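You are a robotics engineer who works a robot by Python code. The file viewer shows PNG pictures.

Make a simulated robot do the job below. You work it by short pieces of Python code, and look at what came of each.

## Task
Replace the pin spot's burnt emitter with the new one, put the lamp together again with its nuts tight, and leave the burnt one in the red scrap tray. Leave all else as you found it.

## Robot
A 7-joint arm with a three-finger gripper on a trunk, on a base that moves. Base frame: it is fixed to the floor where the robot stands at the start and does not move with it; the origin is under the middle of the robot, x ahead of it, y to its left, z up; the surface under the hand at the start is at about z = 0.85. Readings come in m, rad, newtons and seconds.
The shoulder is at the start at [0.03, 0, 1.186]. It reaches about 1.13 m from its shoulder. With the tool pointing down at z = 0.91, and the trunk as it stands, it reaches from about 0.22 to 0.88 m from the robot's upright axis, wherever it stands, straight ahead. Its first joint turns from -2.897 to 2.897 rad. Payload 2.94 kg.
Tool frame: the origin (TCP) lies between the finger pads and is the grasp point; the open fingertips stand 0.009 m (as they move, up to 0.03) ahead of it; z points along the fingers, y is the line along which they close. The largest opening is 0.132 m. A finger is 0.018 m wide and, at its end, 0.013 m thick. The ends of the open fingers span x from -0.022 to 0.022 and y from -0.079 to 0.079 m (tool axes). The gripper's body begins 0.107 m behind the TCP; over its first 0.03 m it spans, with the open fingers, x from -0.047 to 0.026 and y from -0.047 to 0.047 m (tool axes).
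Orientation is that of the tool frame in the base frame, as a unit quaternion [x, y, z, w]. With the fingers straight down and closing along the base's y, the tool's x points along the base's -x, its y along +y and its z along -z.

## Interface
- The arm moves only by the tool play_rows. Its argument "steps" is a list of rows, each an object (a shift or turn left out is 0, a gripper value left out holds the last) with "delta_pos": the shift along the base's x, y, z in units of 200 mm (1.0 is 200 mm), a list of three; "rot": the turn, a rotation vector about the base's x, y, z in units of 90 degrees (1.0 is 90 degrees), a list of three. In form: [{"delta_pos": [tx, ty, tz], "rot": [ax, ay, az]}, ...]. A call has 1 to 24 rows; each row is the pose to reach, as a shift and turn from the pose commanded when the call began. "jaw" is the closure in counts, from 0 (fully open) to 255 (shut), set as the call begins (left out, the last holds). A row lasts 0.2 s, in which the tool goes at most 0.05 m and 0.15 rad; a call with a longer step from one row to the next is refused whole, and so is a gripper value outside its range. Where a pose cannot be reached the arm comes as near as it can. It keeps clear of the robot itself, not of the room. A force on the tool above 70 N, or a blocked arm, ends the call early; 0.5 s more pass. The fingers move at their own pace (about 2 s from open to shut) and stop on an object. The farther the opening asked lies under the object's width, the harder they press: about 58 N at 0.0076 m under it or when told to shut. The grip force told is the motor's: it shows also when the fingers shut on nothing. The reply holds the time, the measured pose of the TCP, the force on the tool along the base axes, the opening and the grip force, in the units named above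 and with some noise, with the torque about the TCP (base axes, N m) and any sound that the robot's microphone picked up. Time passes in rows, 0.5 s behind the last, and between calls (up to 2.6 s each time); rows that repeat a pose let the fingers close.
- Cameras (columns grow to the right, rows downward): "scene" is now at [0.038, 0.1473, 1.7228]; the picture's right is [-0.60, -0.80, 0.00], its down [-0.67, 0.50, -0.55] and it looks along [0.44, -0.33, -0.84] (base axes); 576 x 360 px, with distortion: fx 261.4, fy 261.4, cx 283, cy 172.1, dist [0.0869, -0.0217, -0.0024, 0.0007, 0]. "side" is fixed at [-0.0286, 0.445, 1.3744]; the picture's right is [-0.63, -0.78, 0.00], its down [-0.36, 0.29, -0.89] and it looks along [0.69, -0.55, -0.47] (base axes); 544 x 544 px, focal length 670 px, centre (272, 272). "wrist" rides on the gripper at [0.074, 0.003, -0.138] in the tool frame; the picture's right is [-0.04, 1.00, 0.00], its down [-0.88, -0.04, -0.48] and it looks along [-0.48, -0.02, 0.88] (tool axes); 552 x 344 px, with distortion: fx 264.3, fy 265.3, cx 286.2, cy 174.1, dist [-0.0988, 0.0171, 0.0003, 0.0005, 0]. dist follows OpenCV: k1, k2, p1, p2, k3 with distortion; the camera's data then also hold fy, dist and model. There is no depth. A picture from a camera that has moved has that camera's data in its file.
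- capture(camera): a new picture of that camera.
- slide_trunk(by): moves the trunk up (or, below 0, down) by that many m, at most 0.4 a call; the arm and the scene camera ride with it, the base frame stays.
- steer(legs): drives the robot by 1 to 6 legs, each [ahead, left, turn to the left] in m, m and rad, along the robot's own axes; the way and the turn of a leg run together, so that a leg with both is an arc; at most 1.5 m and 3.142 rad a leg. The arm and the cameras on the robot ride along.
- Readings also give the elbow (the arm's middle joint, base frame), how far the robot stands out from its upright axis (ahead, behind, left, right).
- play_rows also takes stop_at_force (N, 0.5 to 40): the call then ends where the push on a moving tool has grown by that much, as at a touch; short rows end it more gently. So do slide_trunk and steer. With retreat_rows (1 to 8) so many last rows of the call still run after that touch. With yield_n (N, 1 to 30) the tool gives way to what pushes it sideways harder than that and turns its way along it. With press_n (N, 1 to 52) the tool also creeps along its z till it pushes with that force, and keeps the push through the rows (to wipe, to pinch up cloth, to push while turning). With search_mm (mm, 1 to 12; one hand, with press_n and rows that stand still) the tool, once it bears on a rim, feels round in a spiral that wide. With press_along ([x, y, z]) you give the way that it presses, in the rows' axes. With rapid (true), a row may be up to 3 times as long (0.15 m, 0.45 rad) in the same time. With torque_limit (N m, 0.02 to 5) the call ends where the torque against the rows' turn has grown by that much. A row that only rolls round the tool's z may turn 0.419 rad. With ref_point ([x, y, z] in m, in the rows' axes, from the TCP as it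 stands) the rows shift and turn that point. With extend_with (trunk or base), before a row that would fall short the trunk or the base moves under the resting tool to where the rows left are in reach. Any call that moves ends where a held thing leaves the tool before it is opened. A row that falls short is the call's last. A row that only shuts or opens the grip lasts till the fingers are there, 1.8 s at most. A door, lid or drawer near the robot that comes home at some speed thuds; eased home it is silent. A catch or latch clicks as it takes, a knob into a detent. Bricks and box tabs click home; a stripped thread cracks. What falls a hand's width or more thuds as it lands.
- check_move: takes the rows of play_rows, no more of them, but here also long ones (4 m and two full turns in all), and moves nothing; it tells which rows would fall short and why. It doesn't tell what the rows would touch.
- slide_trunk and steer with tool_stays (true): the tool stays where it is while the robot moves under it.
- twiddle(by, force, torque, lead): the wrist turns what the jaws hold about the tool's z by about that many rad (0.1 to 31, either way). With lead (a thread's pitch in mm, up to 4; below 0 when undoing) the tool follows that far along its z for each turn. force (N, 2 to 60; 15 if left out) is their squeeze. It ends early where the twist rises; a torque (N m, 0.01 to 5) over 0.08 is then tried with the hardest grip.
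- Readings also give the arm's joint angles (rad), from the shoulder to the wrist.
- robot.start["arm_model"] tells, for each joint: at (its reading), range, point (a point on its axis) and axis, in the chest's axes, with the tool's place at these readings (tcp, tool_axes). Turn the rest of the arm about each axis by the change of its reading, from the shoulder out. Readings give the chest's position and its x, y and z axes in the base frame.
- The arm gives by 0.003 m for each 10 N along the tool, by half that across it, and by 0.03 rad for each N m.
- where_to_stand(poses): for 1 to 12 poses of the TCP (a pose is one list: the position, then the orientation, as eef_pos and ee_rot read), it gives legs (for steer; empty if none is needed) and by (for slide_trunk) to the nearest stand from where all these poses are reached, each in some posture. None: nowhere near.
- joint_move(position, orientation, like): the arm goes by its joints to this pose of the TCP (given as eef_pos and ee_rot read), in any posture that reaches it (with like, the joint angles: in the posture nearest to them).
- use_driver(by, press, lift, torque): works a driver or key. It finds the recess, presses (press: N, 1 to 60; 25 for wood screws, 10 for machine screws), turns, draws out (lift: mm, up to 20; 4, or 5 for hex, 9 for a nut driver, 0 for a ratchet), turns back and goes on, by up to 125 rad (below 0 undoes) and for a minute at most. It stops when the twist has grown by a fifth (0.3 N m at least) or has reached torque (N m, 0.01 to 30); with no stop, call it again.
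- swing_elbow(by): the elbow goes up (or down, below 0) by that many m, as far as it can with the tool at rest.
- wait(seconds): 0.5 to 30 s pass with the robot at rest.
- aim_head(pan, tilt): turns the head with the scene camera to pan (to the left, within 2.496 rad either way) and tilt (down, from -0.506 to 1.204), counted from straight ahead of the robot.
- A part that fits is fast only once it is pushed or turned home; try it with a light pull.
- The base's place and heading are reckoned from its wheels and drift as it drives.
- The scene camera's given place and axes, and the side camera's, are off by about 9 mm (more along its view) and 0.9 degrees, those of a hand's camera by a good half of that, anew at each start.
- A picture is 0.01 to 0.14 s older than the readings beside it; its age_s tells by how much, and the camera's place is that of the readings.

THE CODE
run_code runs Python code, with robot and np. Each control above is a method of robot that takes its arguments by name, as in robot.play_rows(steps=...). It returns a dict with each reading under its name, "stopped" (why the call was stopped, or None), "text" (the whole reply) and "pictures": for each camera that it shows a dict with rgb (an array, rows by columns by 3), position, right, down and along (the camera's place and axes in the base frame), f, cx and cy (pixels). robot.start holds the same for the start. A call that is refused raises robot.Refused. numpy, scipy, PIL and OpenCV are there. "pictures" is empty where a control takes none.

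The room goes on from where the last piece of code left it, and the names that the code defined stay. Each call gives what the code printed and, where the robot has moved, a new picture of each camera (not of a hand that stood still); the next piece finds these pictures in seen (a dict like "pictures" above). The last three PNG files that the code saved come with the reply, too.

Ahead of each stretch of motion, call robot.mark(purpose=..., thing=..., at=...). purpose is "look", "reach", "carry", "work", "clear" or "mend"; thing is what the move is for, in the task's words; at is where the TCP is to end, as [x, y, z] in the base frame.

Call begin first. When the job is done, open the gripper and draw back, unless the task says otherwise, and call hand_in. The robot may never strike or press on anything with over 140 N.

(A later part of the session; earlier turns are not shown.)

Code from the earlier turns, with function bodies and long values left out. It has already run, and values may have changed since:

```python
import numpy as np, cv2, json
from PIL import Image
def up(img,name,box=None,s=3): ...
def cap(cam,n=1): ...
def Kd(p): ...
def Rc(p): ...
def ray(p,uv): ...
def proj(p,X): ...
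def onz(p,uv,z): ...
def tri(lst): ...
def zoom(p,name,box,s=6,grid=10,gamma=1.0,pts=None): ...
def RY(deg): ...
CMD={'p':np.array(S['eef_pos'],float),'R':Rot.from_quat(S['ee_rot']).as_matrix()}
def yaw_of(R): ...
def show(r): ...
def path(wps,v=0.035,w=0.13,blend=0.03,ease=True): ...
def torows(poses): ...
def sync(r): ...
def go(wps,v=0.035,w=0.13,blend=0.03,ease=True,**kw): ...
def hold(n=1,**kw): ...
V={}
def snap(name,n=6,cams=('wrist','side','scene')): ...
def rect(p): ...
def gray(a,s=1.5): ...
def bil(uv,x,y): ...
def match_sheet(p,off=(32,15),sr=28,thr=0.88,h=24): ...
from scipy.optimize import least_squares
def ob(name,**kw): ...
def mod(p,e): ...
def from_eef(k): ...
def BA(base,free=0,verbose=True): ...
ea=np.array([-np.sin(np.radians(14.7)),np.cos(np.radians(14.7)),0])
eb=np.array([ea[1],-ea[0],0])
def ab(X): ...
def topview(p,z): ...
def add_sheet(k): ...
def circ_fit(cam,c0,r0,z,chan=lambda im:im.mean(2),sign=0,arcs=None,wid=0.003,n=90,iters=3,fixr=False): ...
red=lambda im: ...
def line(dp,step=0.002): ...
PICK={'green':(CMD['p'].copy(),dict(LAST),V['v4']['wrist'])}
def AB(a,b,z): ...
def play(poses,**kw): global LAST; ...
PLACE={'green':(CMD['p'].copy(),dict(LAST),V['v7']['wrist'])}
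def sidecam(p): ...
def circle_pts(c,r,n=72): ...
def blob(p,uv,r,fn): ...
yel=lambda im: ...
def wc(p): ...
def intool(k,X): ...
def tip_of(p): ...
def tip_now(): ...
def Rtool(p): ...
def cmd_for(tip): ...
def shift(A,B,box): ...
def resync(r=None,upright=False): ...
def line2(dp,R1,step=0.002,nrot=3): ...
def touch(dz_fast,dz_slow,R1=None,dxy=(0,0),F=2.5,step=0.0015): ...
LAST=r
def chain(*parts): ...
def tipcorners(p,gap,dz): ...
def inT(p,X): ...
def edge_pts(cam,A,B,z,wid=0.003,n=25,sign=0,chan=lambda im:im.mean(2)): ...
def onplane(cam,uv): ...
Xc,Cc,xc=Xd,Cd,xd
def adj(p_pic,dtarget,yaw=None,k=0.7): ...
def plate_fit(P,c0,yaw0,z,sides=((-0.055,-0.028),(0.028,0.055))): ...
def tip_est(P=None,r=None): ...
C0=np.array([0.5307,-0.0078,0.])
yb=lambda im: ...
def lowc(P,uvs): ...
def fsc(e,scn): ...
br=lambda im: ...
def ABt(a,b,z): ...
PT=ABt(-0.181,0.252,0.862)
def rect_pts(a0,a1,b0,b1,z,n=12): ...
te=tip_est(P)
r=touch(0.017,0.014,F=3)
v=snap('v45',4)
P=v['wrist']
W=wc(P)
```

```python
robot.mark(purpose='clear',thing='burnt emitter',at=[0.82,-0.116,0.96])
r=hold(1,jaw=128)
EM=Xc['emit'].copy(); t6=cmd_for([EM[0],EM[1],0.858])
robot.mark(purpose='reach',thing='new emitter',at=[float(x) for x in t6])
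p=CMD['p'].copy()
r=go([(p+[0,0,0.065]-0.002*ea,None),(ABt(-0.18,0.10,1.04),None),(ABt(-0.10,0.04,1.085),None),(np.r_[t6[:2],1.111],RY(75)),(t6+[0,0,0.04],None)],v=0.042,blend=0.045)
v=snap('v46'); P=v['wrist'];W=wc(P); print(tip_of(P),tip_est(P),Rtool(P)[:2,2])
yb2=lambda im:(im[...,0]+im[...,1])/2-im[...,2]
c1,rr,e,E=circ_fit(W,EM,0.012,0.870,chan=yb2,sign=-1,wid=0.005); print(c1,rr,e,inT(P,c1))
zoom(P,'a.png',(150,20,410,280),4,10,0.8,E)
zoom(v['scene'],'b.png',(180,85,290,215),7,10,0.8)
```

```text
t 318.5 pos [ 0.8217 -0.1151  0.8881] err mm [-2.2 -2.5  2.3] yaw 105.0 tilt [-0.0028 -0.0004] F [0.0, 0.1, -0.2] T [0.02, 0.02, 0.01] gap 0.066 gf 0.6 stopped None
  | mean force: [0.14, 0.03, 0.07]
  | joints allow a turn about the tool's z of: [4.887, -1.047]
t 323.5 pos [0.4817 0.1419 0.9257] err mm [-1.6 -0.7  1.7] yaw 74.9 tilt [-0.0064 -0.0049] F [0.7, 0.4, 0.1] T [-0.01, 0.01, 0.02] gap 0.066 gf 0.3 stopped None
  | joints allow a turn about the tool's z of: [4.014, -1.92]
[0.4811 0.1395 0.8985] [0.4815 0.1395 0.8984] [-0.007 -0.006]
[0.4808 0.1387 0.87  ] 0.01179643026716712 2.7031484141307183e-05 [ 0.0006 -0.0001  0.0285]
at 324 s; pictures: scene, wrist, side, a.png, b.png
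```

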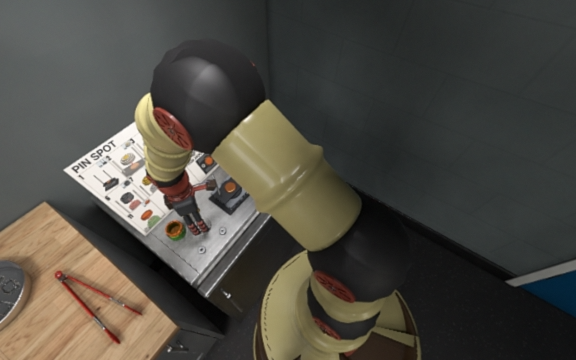

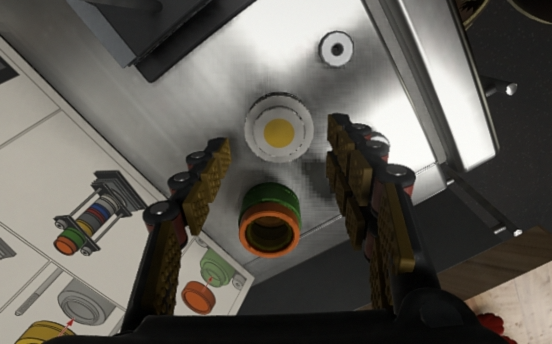

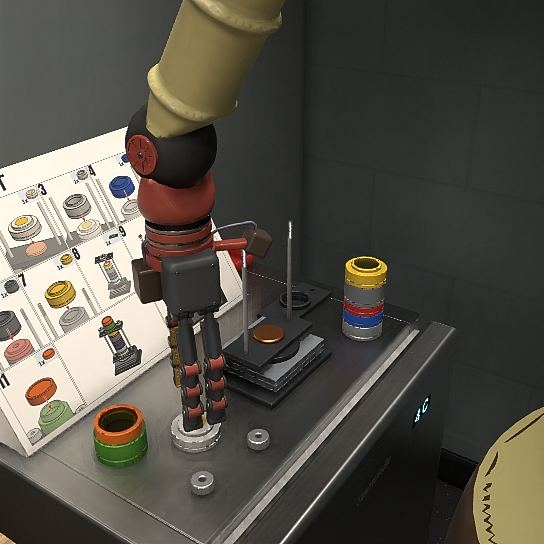

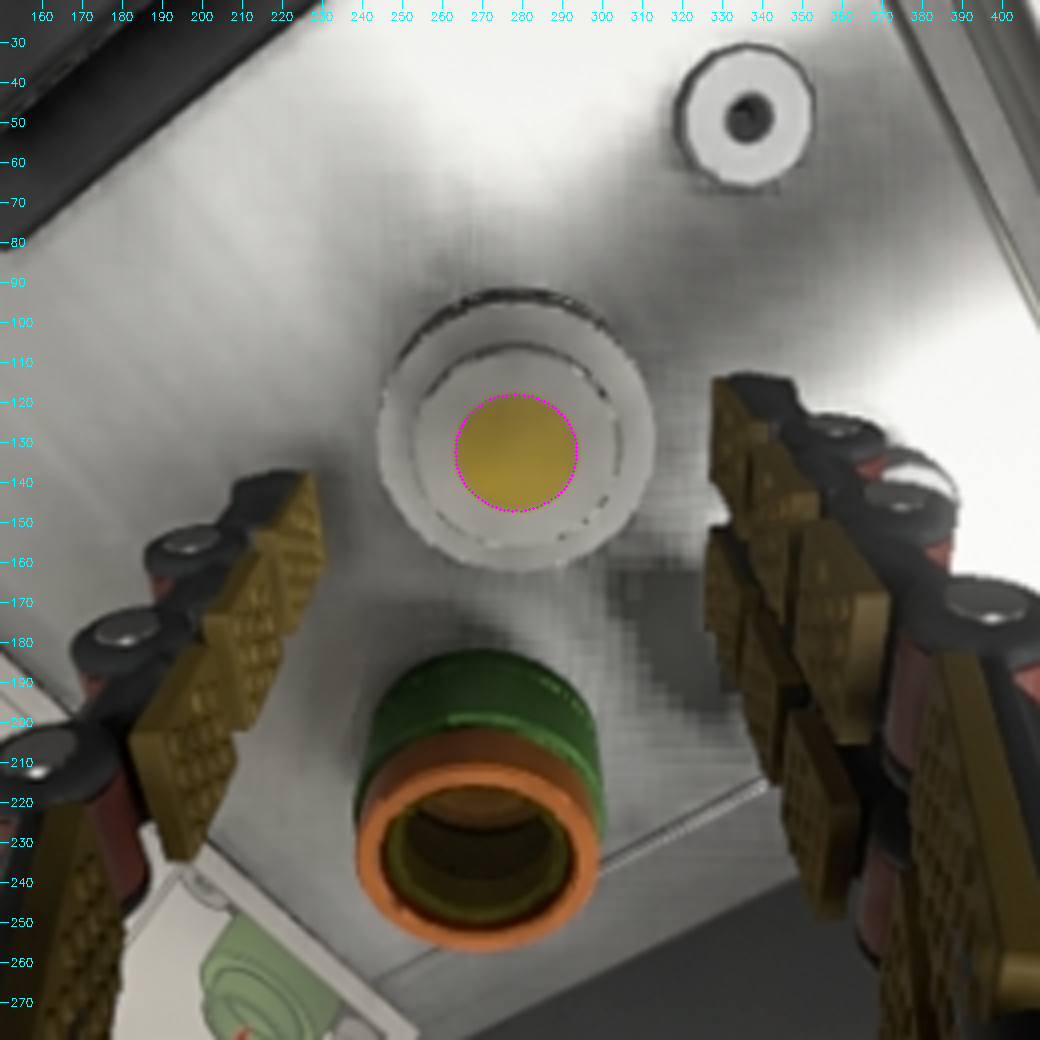

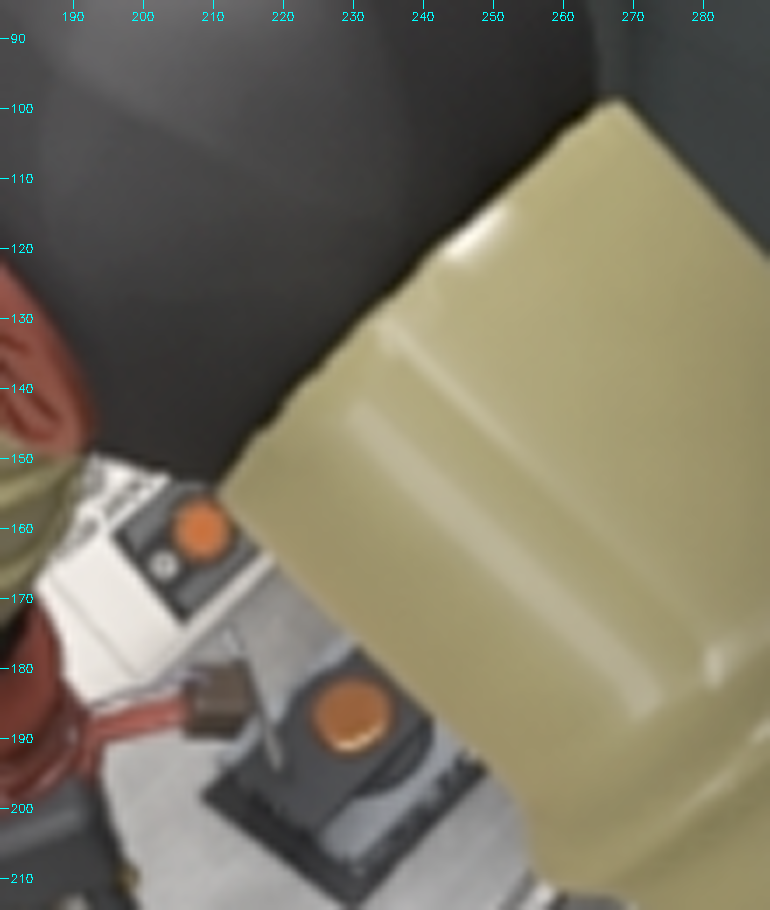

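```python
te=tip_est(P); d=c1-tip_of(P)
R1=adj(P,None,75.0,0.7)
r=go([(CMD['p']+[d[0],d[1],0.8585-te[2]],R1)],v=0.012)
v=snap('v47',4,('wrist','side')); P=v['wrist'];W=wc(P); print(tip_of(P),tip_est(P),Rtool(P)[:2,2])
c1,rr,e,E=circ_fit(W,EM,0.012,0.870,chan=yb2,sign=-1,wid=0.005); d=inT(P,c1); print(c1,rr,e,d)
if abs(d[1])<0.002 and abs(d[0])<0.002 and 0.8555<tip_est(P)[2]<0.860:
    r=hold(3,jaw=158)
    v=snap('v48'); P=v['wrist']; W=wc(P); print(tip_of(P),tip_est(P))
    c1,rr,e,E=circ_fit(W,EM,0.012,0.870,chan=yb2,sign=-1,wid=0.005); print(c1,rr,e,inT(P,c1))
zoom(P,'a.png',(190,40,370,220),4,10,0.8,E)
zoom(v['side'],'b.png',(130,360,280,510),5,10,0.7)
```

```text
t 324.8 pos [0.4826 0.139  0.8851] err mm [-0.4 -2.8  1. ] yaw 75.0 tilt [-0.004  0.002] F [0.6, -0.3, -1.2] T [0.0, 0.0, 0.0] gap 0.066 gf 0.1 stopped None
  | joints allow a turn about the tool's z of: [4.014, -1.92]
[0.4823 0.1392 0.8576] [0.4826 0.1379 0.8576] [-0.0033  0.0031]
[0.4801 0.1395 0.87  ] 0.011807057537157906 1.0232320435133932e-05 [ 0.0003  0.0023 -0.0124]
at 325 s; pictures: scene, wrist, side, a.png, b.png
```

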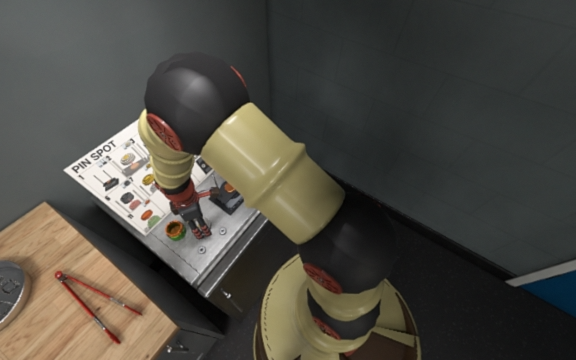

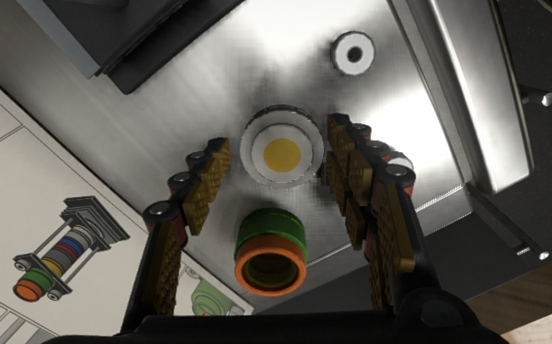

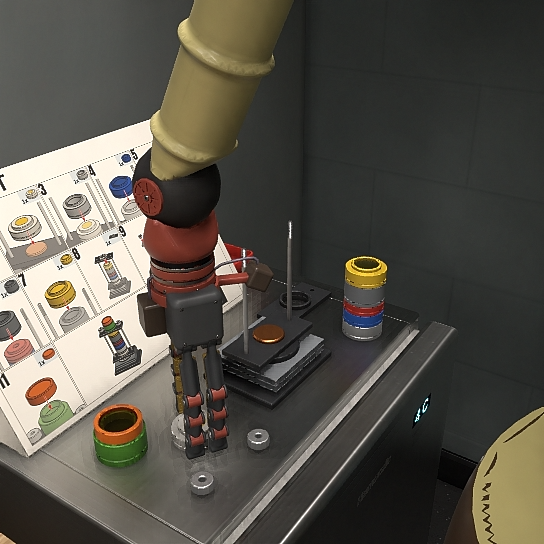

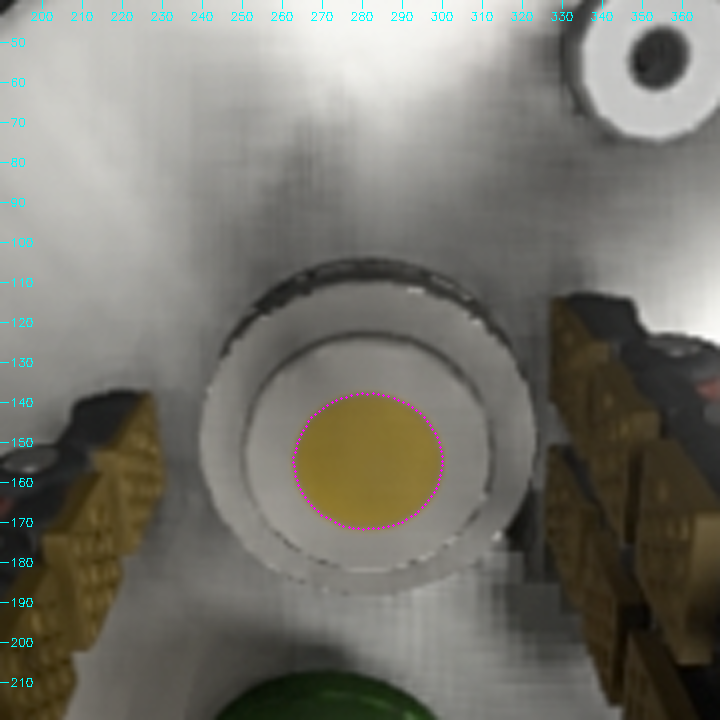

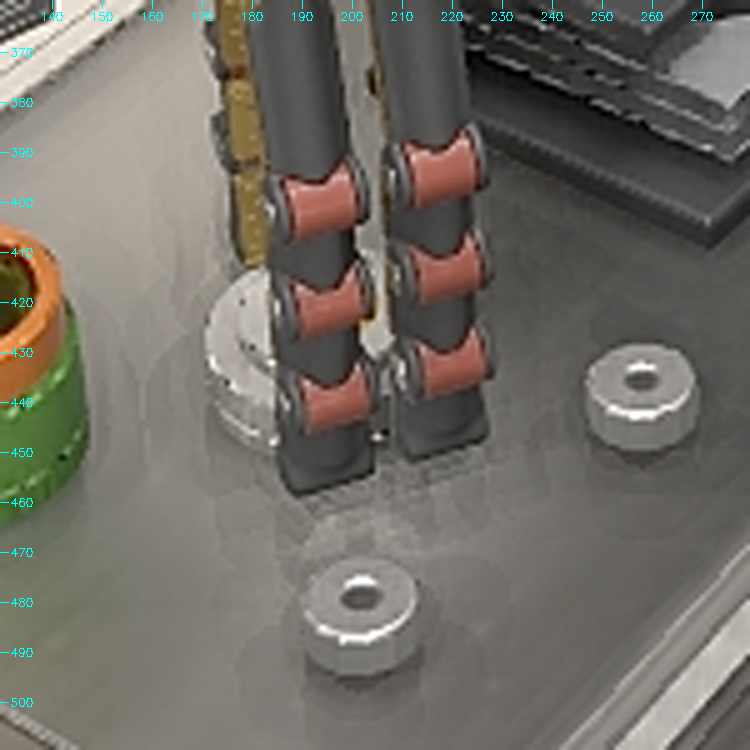

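```python
r=hold(3,jaw=158)
v=snap('v48',4,('wrist',)); P=v['wrist']; W=wc(P); print(tip_est(P))
c1,rr,e,E=circ_fit(W,EM,0.012,0.870,chan=yb2,sign=-1,wid=0.005); print(c1,rr,e,inT(P,c1))
assert 0.053<r['finger_gap']<0.057 and r['gripper_force']>15
pb,_,_,Rb=PICK['burnt']
robot.mark(purpose='carry',thing='new emitter',at=[float(x) for x in pb])
p=CMD['p'].copy()
r=go([(p+[0,0,0.06],None),(ABt(0.10,-0.088,0.945),RY(95)),(ABt(0,-0.088,0.945),Rb),(np.r_[pb[:2],0.965],None),(pb+[0,0,0.014],None)],v=0.028,blend=0.03)
v=snap('v49'); P=v['wrist'];W=wc(P); print(tip_of(P),tip_est(P),Rtool(P)[:2,2])
def low_fit(P,c0=None,z=0.8975):
    W=wc(P); c=np.array((C0 if c0 is None else c0)[:2],float); y=np.radians(105.5); hw,hl=0.029,0.0605
    gr=lambda im:im.mean(2)
    for it in range(3):
        a=np.array([np.cos(y),np.sin(y)]); b=np.array([a[1],-a[0]]); E=[]; wid=(0.004,0.002,0.0015)[it]
        for sg in (1,-1):
            E.append((0,sg,edge_pts(W,c-0.057*a+sg*hw*b,c-0.03*a+sg*hw*b,z,wid,14,sign=+sg)))
            E.append((1,-1,edge_pts(W,c-hl*a+sg*0.006*b,c-hl*a+sg*0.025*b,z,wid,10,sign=0)))
        def f(x):
            a=np.array([np.cos(x[2]),np.sin(x[2])]); b=np.array([a[1],-a[0]])
            return np.concatenate([(e[:,:2]-x[:2])@(a if t else b)-sg*(hl if t else x[3]) for t,sg,e in E])
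        s=least_squares(f,np.r_[c,y,hw],loss='cauchy',f_scale=0.0002,x_scale=[1e-3,1e-3,1e-2,1e-3]); c,y,hw=s.x[:2],s.x[2],s.x[3]
    return np.r_[c,z],np.degrees(y),hw,np.median(abs(s.fun)),proj(W,np.vstack([e for _,_,e in E]))
for k in ('v35','v36','v40','v41','v42','v43','v49'):
    Pk=V[k]['wrist']; cl,y,hw,e,E=low_fit(Pk); print(k,cl,round(y,2),round(hw,4),round(e,5),inT(Pk,cl))
for k,ch,sg in (('v42',br,1),('v43',br,1),('v49',yb2,-1)):
    Pk=V[k]['wrist']; tp=tip_of(Pk); c1,rr,e,_=circ_fit(wc(Pk),tp,0.0119,tp[2]+0.012,chan=ch,sign=sg,wid=0.003,arcs=[(150,400)]); print(k,inT(Pk,c1),rr)
Image.fromarray(np.hstack([zoom(V['v43']['wrist'],None,(200,30,360,220),4,10,0.55),zoom(P,None,(200,30,360,220),4,10,0.55,E)])).save('a.png')
Image.fromarray(np.hstack([zoom(V[k]['side'],None,(230,295,305,360),9,10,0.6) for k in ('v43','v49')])).save('b.png')
```

```text
t 326.4 pos [0.4842 0.1398 0.8849] err mm [ 1.2 -2.   0.8] yaw 74.9 tilt [-0.0024  0.0032] F [0.6, 0.0, 1.8] T [-0.04, 0.05, -0.04] gap 0.0545 gf 26.4 stopped None
  | mean force: [-0.24, 0.41, 1.02]
  | joints allow a turn about the tool's z of: [4.014, -1.92]
[0.4831 0.1383 0.8579]
[0.4819 0.1385 0.87  ] 0.011832169082013583 1.6919944328167534e-05 [ 0.0005 -0.0004 -0.0117]
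t 329.8 pos [ 0.5314 -0.0046  0.9499] err mm [-1.  -0.6  2.1] yaw 104.9 tilt [ 0.0048 -0.0037] F [-0.2, 0.6, -1.5] T [-0.03, -0.01, -0.01] gap 0.0545 gf 26.4 stopped None
  | joints allow a turn about the tool's z of: [4.712, -1.047]
[ 0.5312 -0.0066  0.921 ] [ 0.5314 -0.0068  0.9218] [ 0.004  -0.0003]
v35 [ 0.5296 -0.0065  0.8975] 105.85 0.03 5e-05 [-0.0016 -0.0001  0.0255]
v36 [ 0.5302 -0.0052  0.8975] 105.83 0.0297 5e-05 [-0.001  -0.0004  0.0386]
v40 [ 0.5303 -0.0054  0.8975] 105.81 0.0298 5e-05 [-0.0014  0.001   0.0395]
v41 [ 0.53   -0.0064  0.8975] 105.95 0.0299 5e-05 [-0.0012  0.0006  0.0097]
v42 [ 0.5306 -0.0054  0.8975] 105.88 0.03 5e-05 [-0.0019  0.0004  0.0096]
v43 [ 0.5301 -0.0062  0.8975] 105.92 0.0299 6e-05 [-0.0021  0.0003  0.0242]
v49 [ 0.5299 -0.0048  0.8975] 106.0 0.0296 5e-05 [-0.0021  0.0009  0.0235]
v42 [-0.0008 -0.     -0.012 ] 0.01195352110059411
v43 [-0.0008 -0.     -0.012 ] 0.011942515132051537
v49 [ 0.0007 -0.0003 -0.012 ] 0.01176103417619128
at 330 s; pictures: scene, wrist, side, a.png, b.png
```

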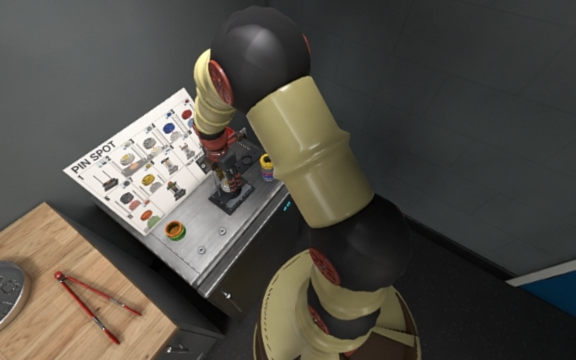

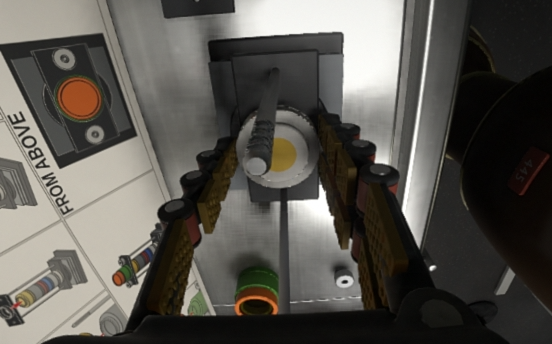

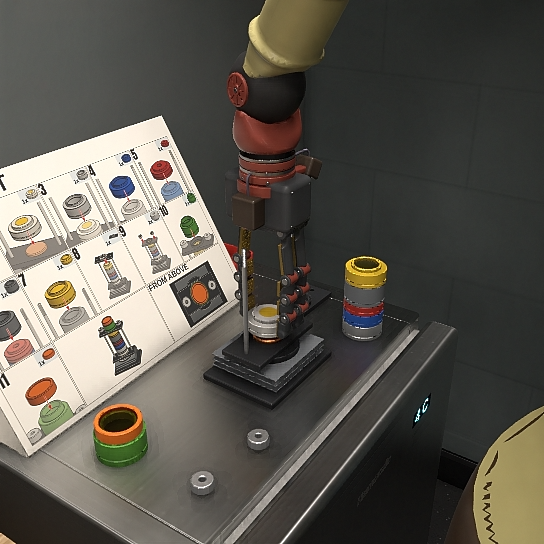

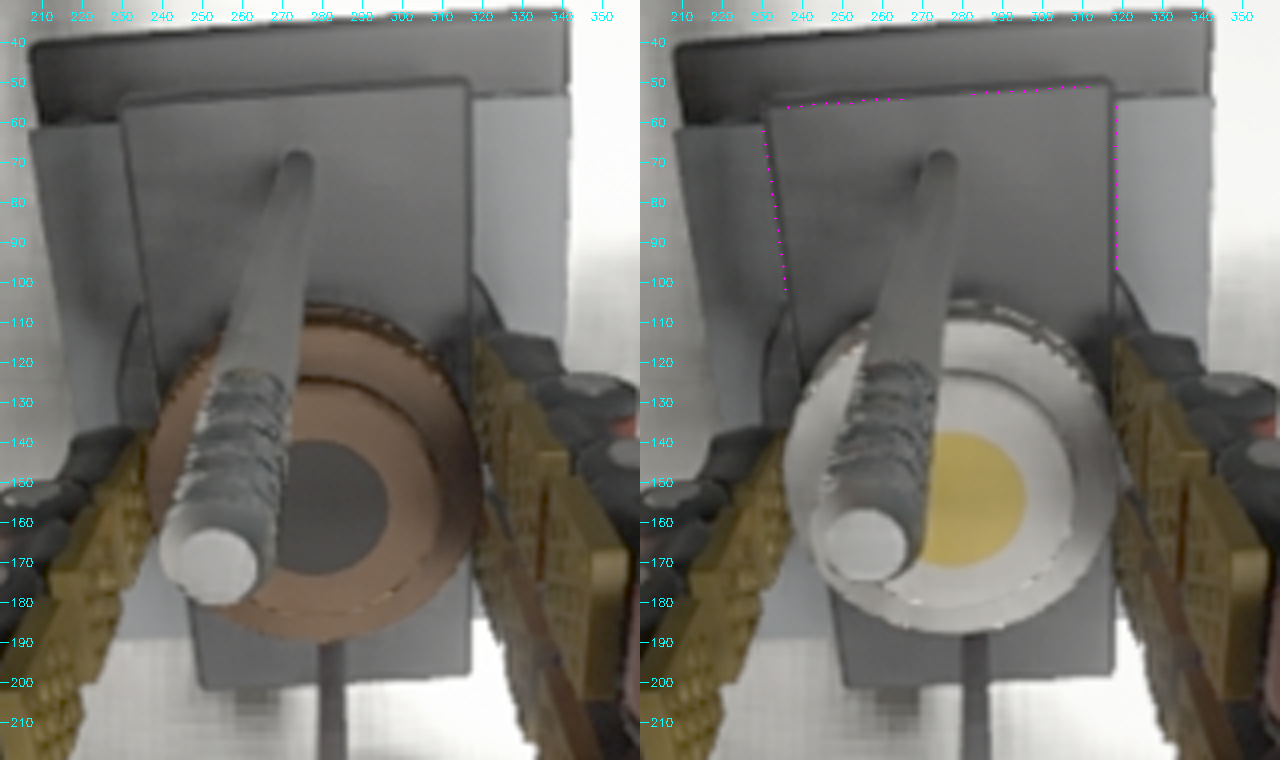

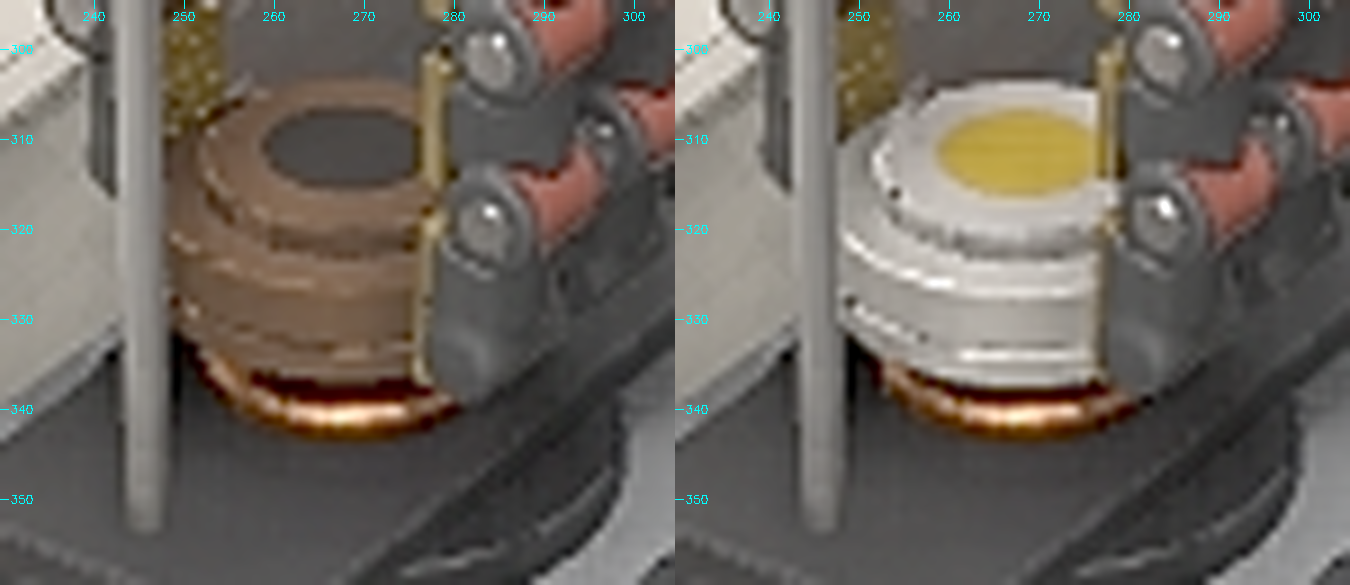

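```python
dxy=(0.0014*ea-0.0008*eb)[:2]
r=touch(0.007,0.012,adj(P,None,105.0,0.5),dxy,F=4)
v=snap('v50'); P=v['wrist'];W=wc(P); print(tip_of(P),tip_est(P),Rtool(P)[:2,2])
cl,y,hw,e,E=low_fit(P); print(cl,round(y,2),round(hw,4),round(e,5),inT(P,cl))
tp=tip_of(P); c1,rr,e,_=circ_fit(W,tp,0.0119,tp[2]+0.012,chan=yb2,sign=-1,wid=0.003,arcs=[(150,400)]); print(inT(P,c1),rr)
Image.fromarray(np.hstack([zoom(V['v42']['wrist'],None,(200,30,360,220),4,10,0.55),zoom(P,None,(200,30,360,220),4,10,0.55)])).save('a.png')
Image.fromarray(np.hstack([zoom(V[k]['side'],None,(230,295,305,360),9,10,0.6) for k in ('v42','v50')])).save('b.png')
```

```text
t 332.2 pos [ 0.5313 -0.0043  0.9353] err mm [-0.  -1.4  1. ] yaw 104.9 tilt [ 0.0048 -0.0037] F [0.4, -0.4, -1.4] T [0.03, 0.0, 0.02] gap 0.0545 gf 26.1 stopped stopped in row 10: the force on the tool changed by as much as was asked; the commanded pose now lies on the row's line, as far along as the tool got
  | joints allow a turn about the tool's z of: [4.712, -1.047]
  | stopped in row 10: the force on the tool changed by as much as was asked; the commanded pose now lies on the row's line, as far along as the tool got
[ 0.531  -0.0068  0.9084] [ 0.5312 -0.0068  0.9081] [ 0.0041 -0.0007]
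[ 0.5303 -0.0056  0.8975] 105.9 0.0298 6e-05 [-0.0014  0.0004  0.0109]
[ 0.0007 -0.0004 -0.012 ] 0.01178203984873074
at 332 s; pictures: scene, wrist, side, a.png, b.png
```

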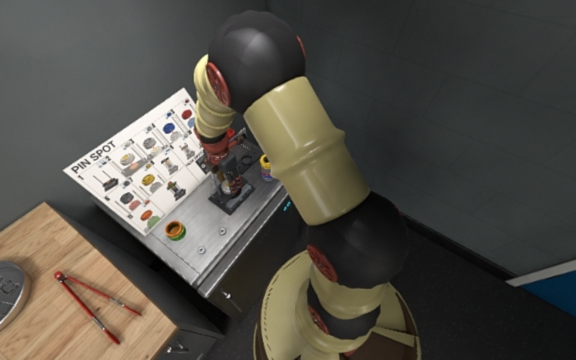

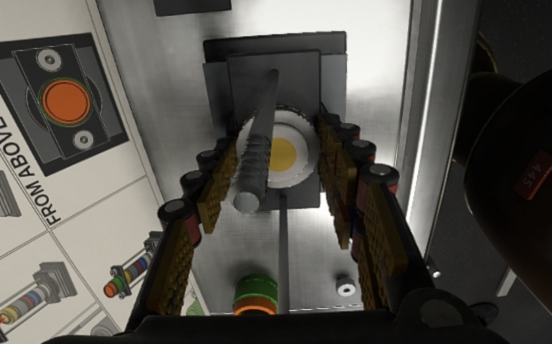

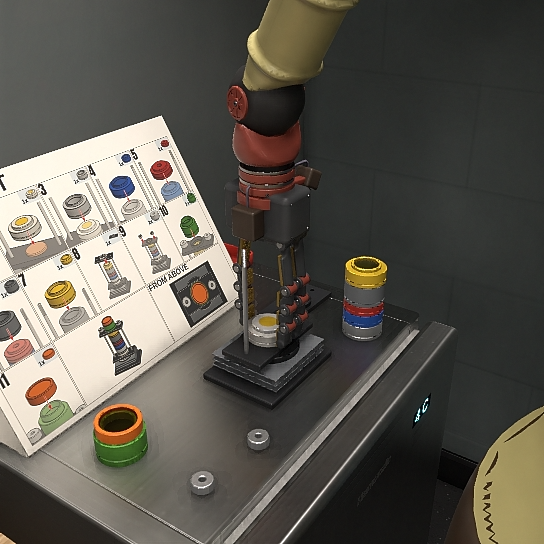

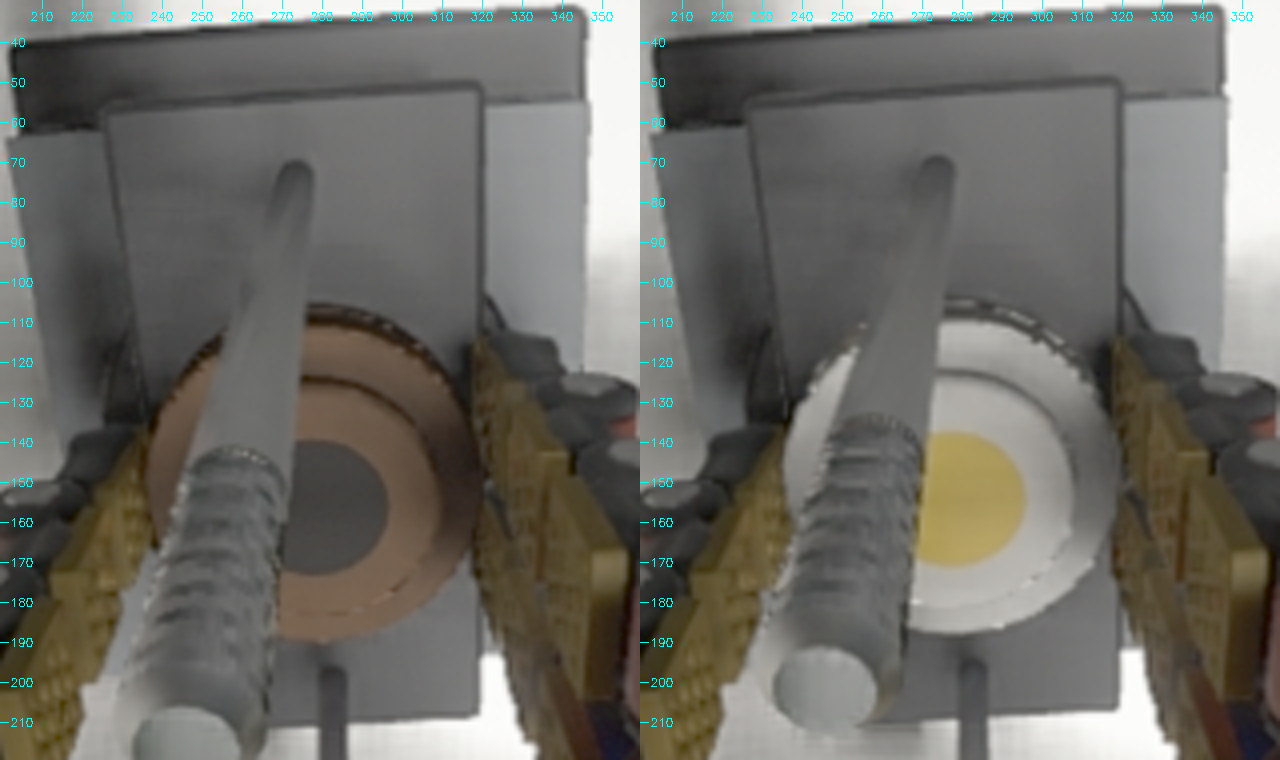

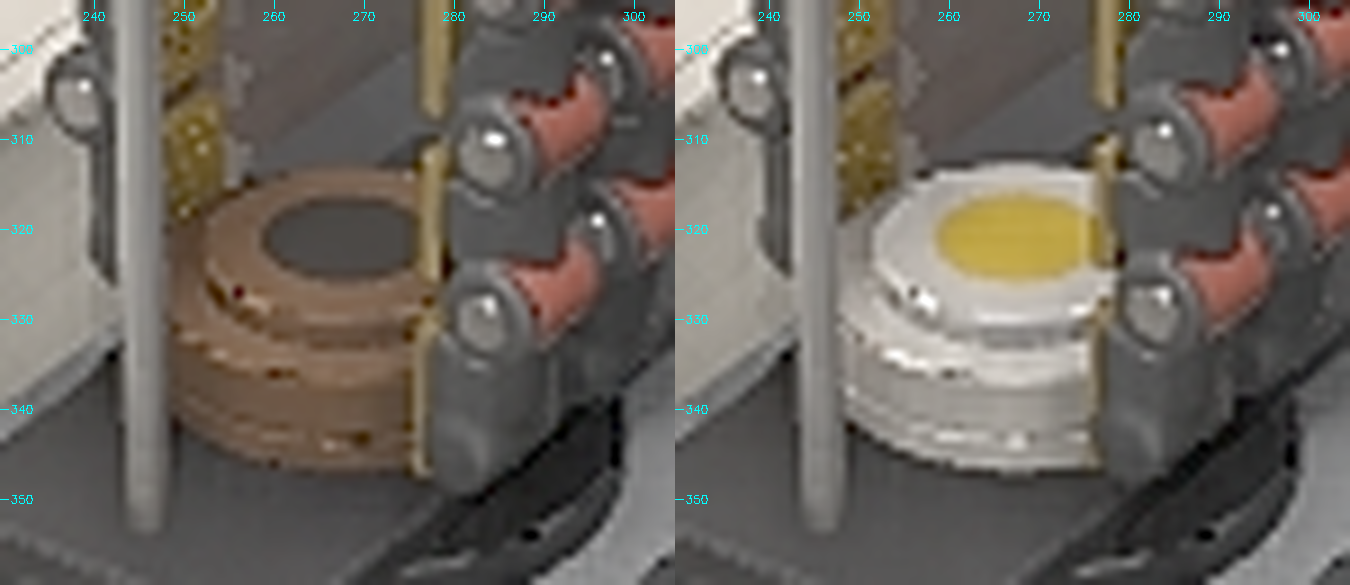

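```python
robot.mark(purpose='clear',thing='new emitter',at=[0.531,-0.005,0.97])
r=hold(1,jaw=116)
v=snap('v51',4,('wrist','side'))
ps,_,_,Rs=PLACE['stack']
robot.mark(purpose='reach',thing='stack of five rings',at=[float(x) for x in ps])
p=CMD['p'].copy()
r=go([(p+[0,0,0.045],None),(ABt(0,-0.088,0.995),Rs),(ABt(-0.10,-0.088,0.998),None),(np.r_[ps[:2],1.02],None),(np.r_[ps[:2],1.0],None)],v=0.035,blend=0.03)
v=snap('v52'); P=v['wrist'];W=wc(P); print(tip_of(P),tip_est(P),Rtool(P)[:2,2])
SP=np.array([0.515,-0.1661,0])
c,rr,e,E=circ_fit(W,SP,0.0276,0.9535,chan=yb2,sign=-1,wid=0.003,arcs=[(-100,100)]); print(c,rr,e,inT(P,c))
c,rr,e,E2=circ_fit(W,SP,0.0276,0.9535,sign=0,wid=0.003); print(c,rr,e,inT(P,c))
zoom(P,'a.png',(180,20,380,260),4,10,0.6,np.vstack([E,E2]))
Image.fromarray(np.hstack([zoom(V[k]['side'],None,(230,295,305,360),9,10,0.6) for k in ('v39','v52')])).save('b.png')
```

```text
t 333.2 pos [ 0.5303 -0.0051  0.9352] err mm [-1.  -2.2  0.9] yaw 104.9 tilt [ 0.0032 -0.0024] F [-0.2, 0.9, 0.0] T [0.0, 0.05, -0.02] gap 0.0724 gf 0.6 stopped None
  | mean force: [0.18, -0.01, -0.21]
  | joints allow a turn about the tool's z of: [4.712, -1.047]
t 336.4 pos [ 0.5168 -0.1653  1.0005] err mm [-0.7 -2.7  0.5] yaw 104.9 tilt [ 0.0044 -0.0009] F [0.1, -0.1, 0.2] T [-0.01, 0.02, 0.02] gap 0.0724 gf 0.0 stopped None
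  | joints allow a turn about the tool's z of: [5.061, -0.698]
[ 0.5166 -0.166   0.973 ] [ 0.5168 -0.1669  0.973 ] [ 0.0031 -0.0011]
[ 0.5167 -0.1656  0.9535] 0.027400082773417267 8.919842864335906e-05 [-0.0003 -0.0002  0.0195]
[ 0.5167 -0.1659  0.9535] 0.02767258891594971 0.0001354327973566178 [-0.0001 -0.0001  0.0195]
at 336 s; pictures: scene, wrist, side, a.png, b.png
```

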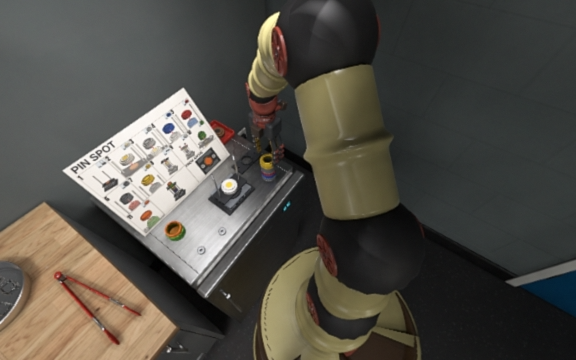

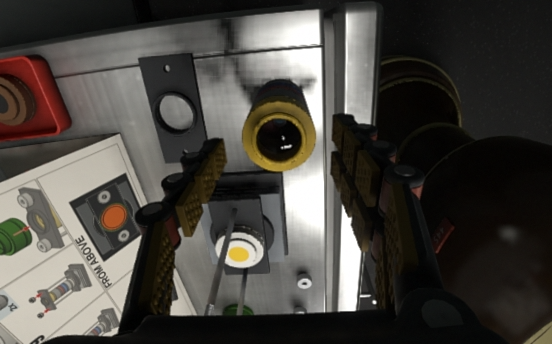

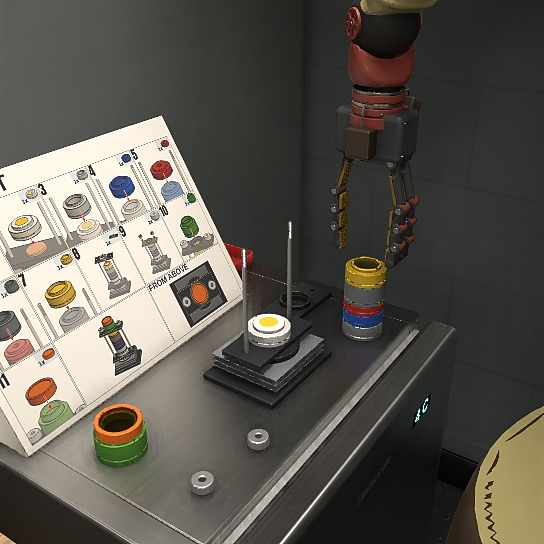

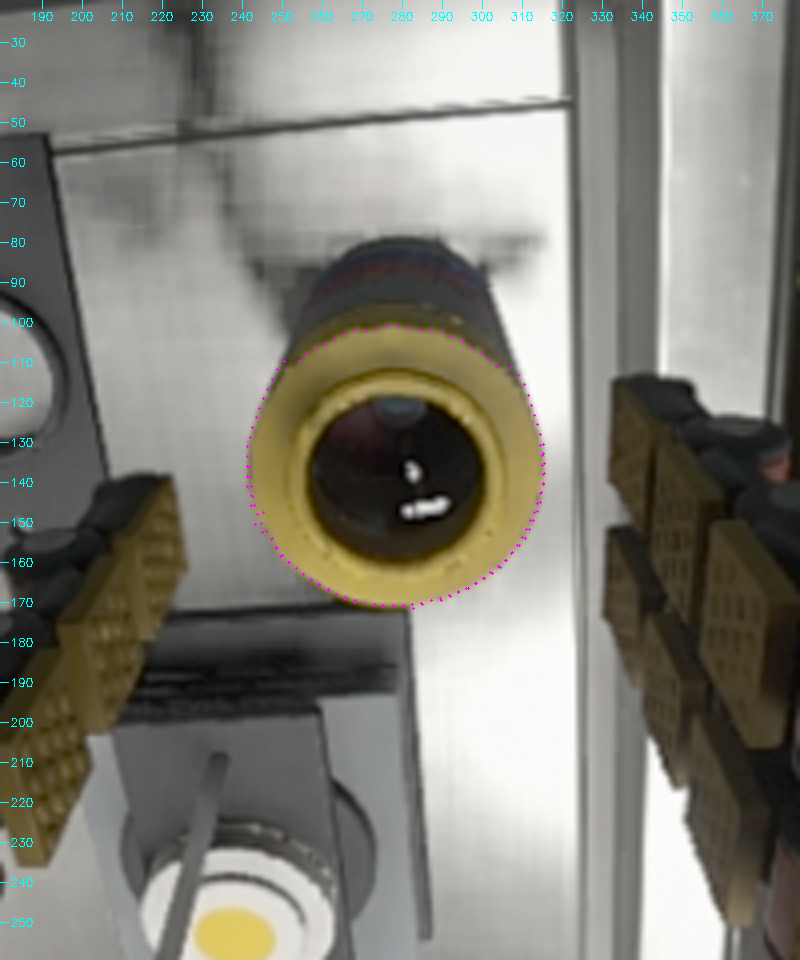

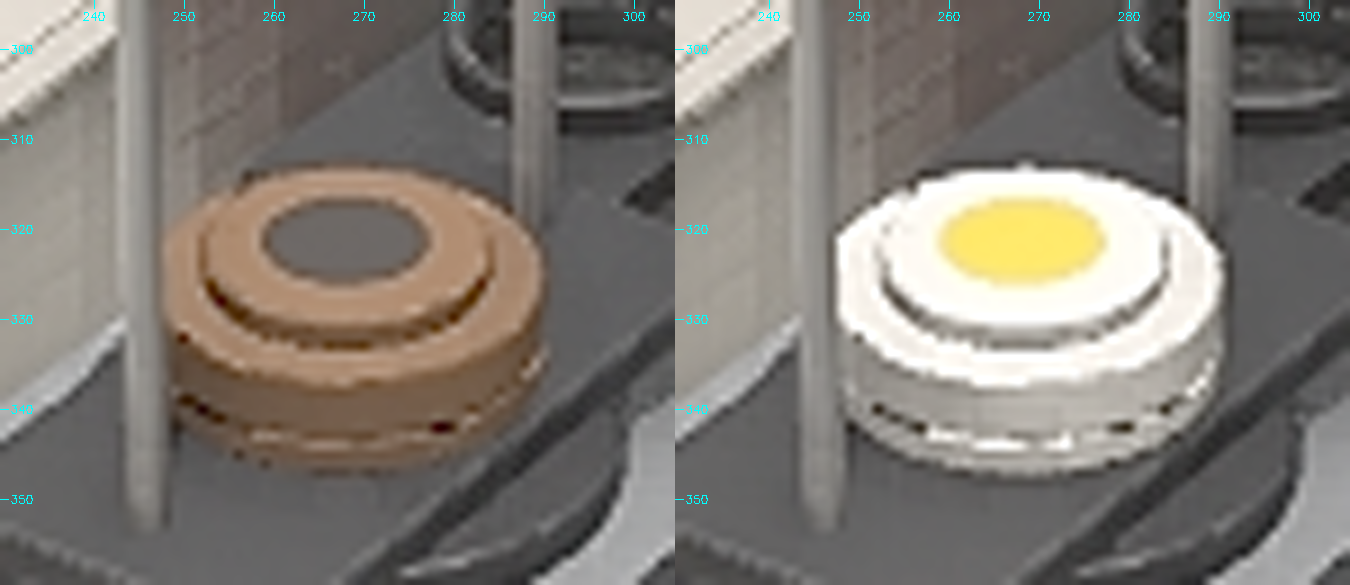

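```python
te=tip_est(P)
r=go([(CMD['p']+[-0.0006,0,0.8572-te[2]],adj(P,None,105.0,0.5))],v=0.022,jaw=122)
v=snap('v53',4,('wrist','side')); P=v['wrist'];W=wc(P); print(tip_of(P),tip_est(P),Rtool(P)[:2,2])
c,rr,e,E=circ_fit(W,SP,0.0276,0.9535,chan=yb,sign=-1,wid=0.003,arcs=[(100,260)]); d=inT(P,c); print(c,rr,e,d)
if abs(d[1])<0.0015 and abs(d[0])<0.0025 and 0.855<tip_est(P)[2]<0.8595:
    r=hold(3,jaw=158)
    v=snap('v54'); P=v['wrist']; print(tip_of(P),tip_est(P))
Image.fromarray(np.hstack([zoom(V['v38']['wrist'],None,(180,90,380,320),3,20,0.5),zoom(P,None,(180,90,380,320),3,20,0.5)])).save('a.png')
Image.fromarray(np.hstack([zoom(V['v38']['side'],None,(325,245,410,350),7,10,0.6),zoom(v['side'],None,(325,245,410,350),7,10,0.6)])).save('b.png')
```

```text
t 338.3 pos [ 0.516  -0.1628  0.886 ] err mm [-0.9 -0.2  1.8] yaw 105.4 tilt [-0.0016  0.0012] F [0.8, 0.3, 0.0] T [-0.01, 0.01, -0.02] gap 0.069 gf 0.0 stopped None
  | joints allow a turn about the tool's z of: [5.061, -0.698]
[ 0.5156 -0.1644  0.8581] [ 0.5159 -0.1648  0.8583] [-0.0039  0.0026]
[ 0.5175 -0.1692  0.9535] 0.02593156493895132 0.00035377206505011506 [ 0.0048 -0.0003 -0.0955]
at 338 s; pictures: scene, wrist, side, a.png, b.png
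```

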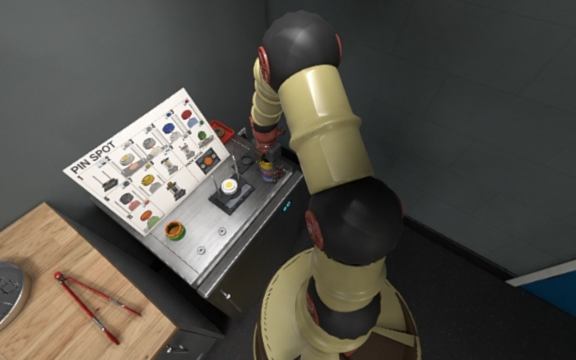

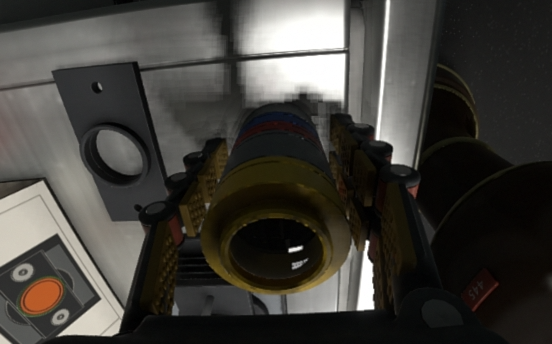

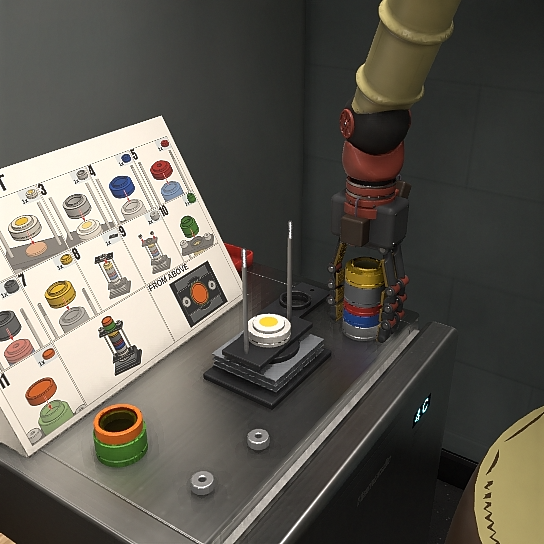

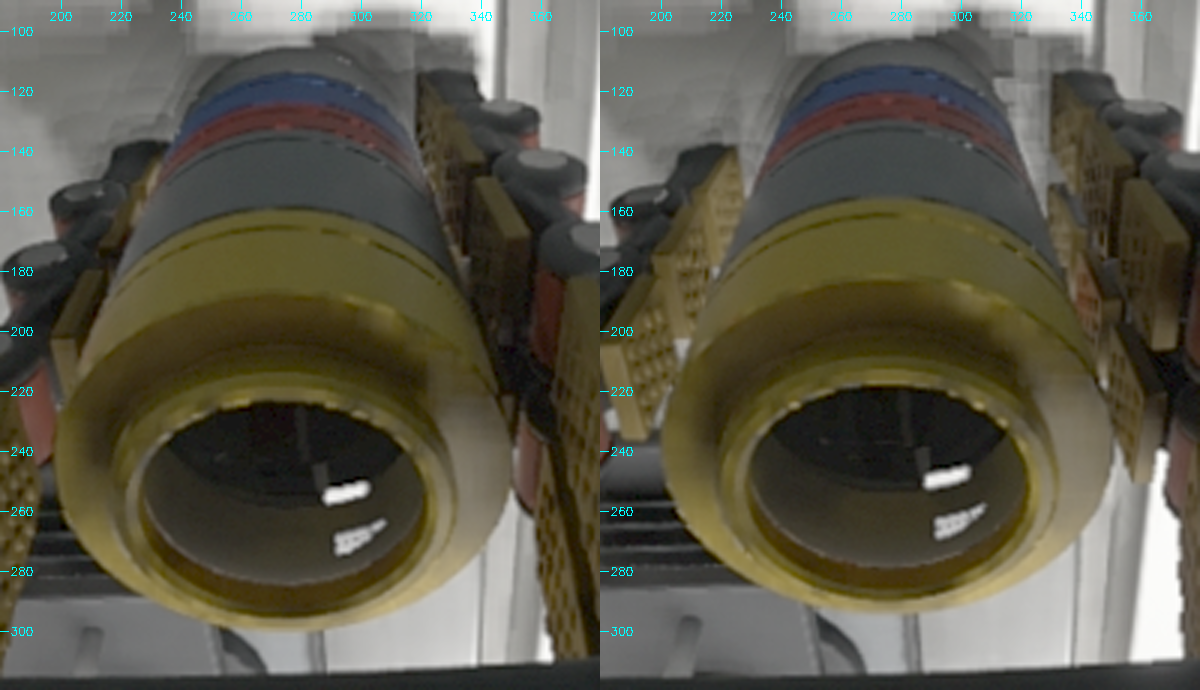

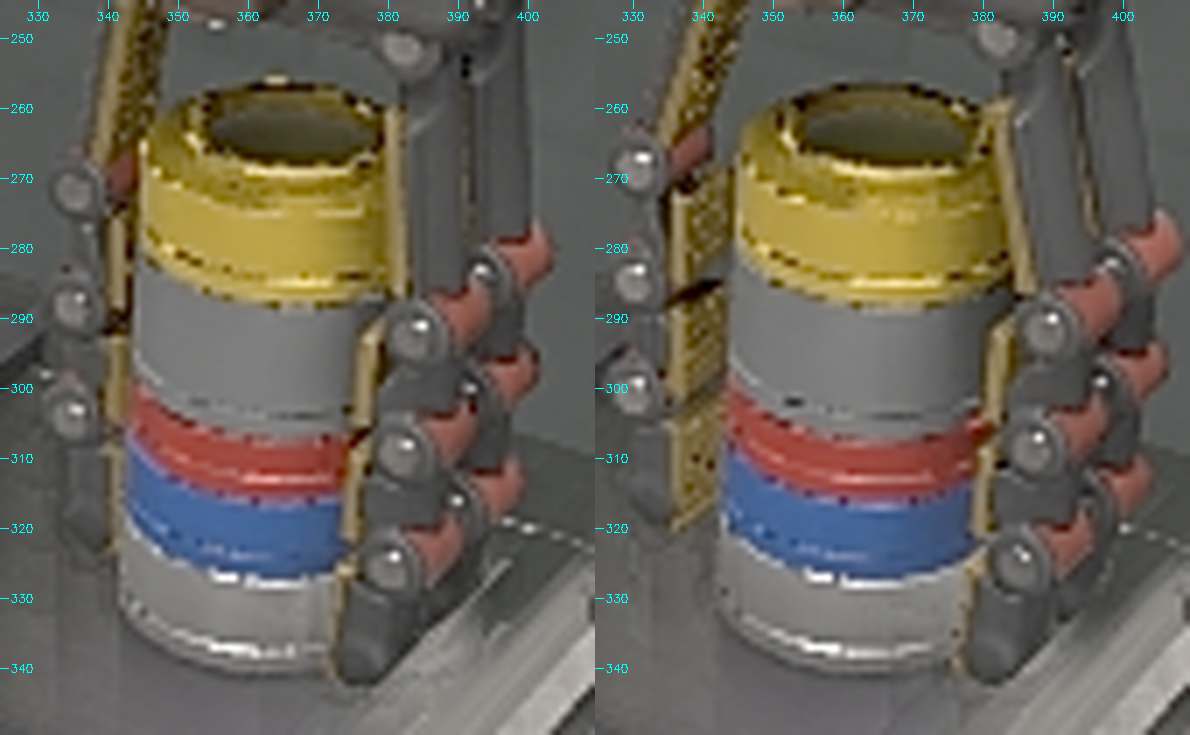

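```python
p=CMD['p']-0.001*ea+[0,0,-0.0013]
r=play([(p,CMD['R'])]*4,jaw=158)
v=snap('v54'); P=v['wrist']; print(tip_of(P),tip_est(P),Rtool(P)[:2,2])
Image.fromarray(np.hstack([zoom(V['v38']['wrist'],None,(180,90,380,320),3,20,0.5),zoom(P,None,(180,90,380,320),3,20,0.5)])).save('a.png')
for box in [(255,108,305,140),(230,200,320,290)]: print(shift(V['v38']['wrist'],P,box))
```

```text
t 339.3 pos [ 0.5151 -0.1652  0.8851] err mm [-2.  -1.6  2.2] yaw 105.4 tilt [-0.0028 -0.0004] F [-0.7, -0.4, 1.4] T [0.0, -0.05, 0.02] gap 0.0547 gf 27.7 stopped None
  | mean force: [0.31, -0.34, 0.33]
  | joints allow a turn about the tool's z of: [5.061, -0.698]
[ 0.5151 -0.1672  0.8568] [ 0.5152 -0.1674  0.8573] [-0.0035  0.0024]
(array([-1.616 ,  1.1605]), 0.59)
(array([0.2629, 0.5791]), 0.2)
at 339 s; pictures: scene, wrist, side, a.png
```

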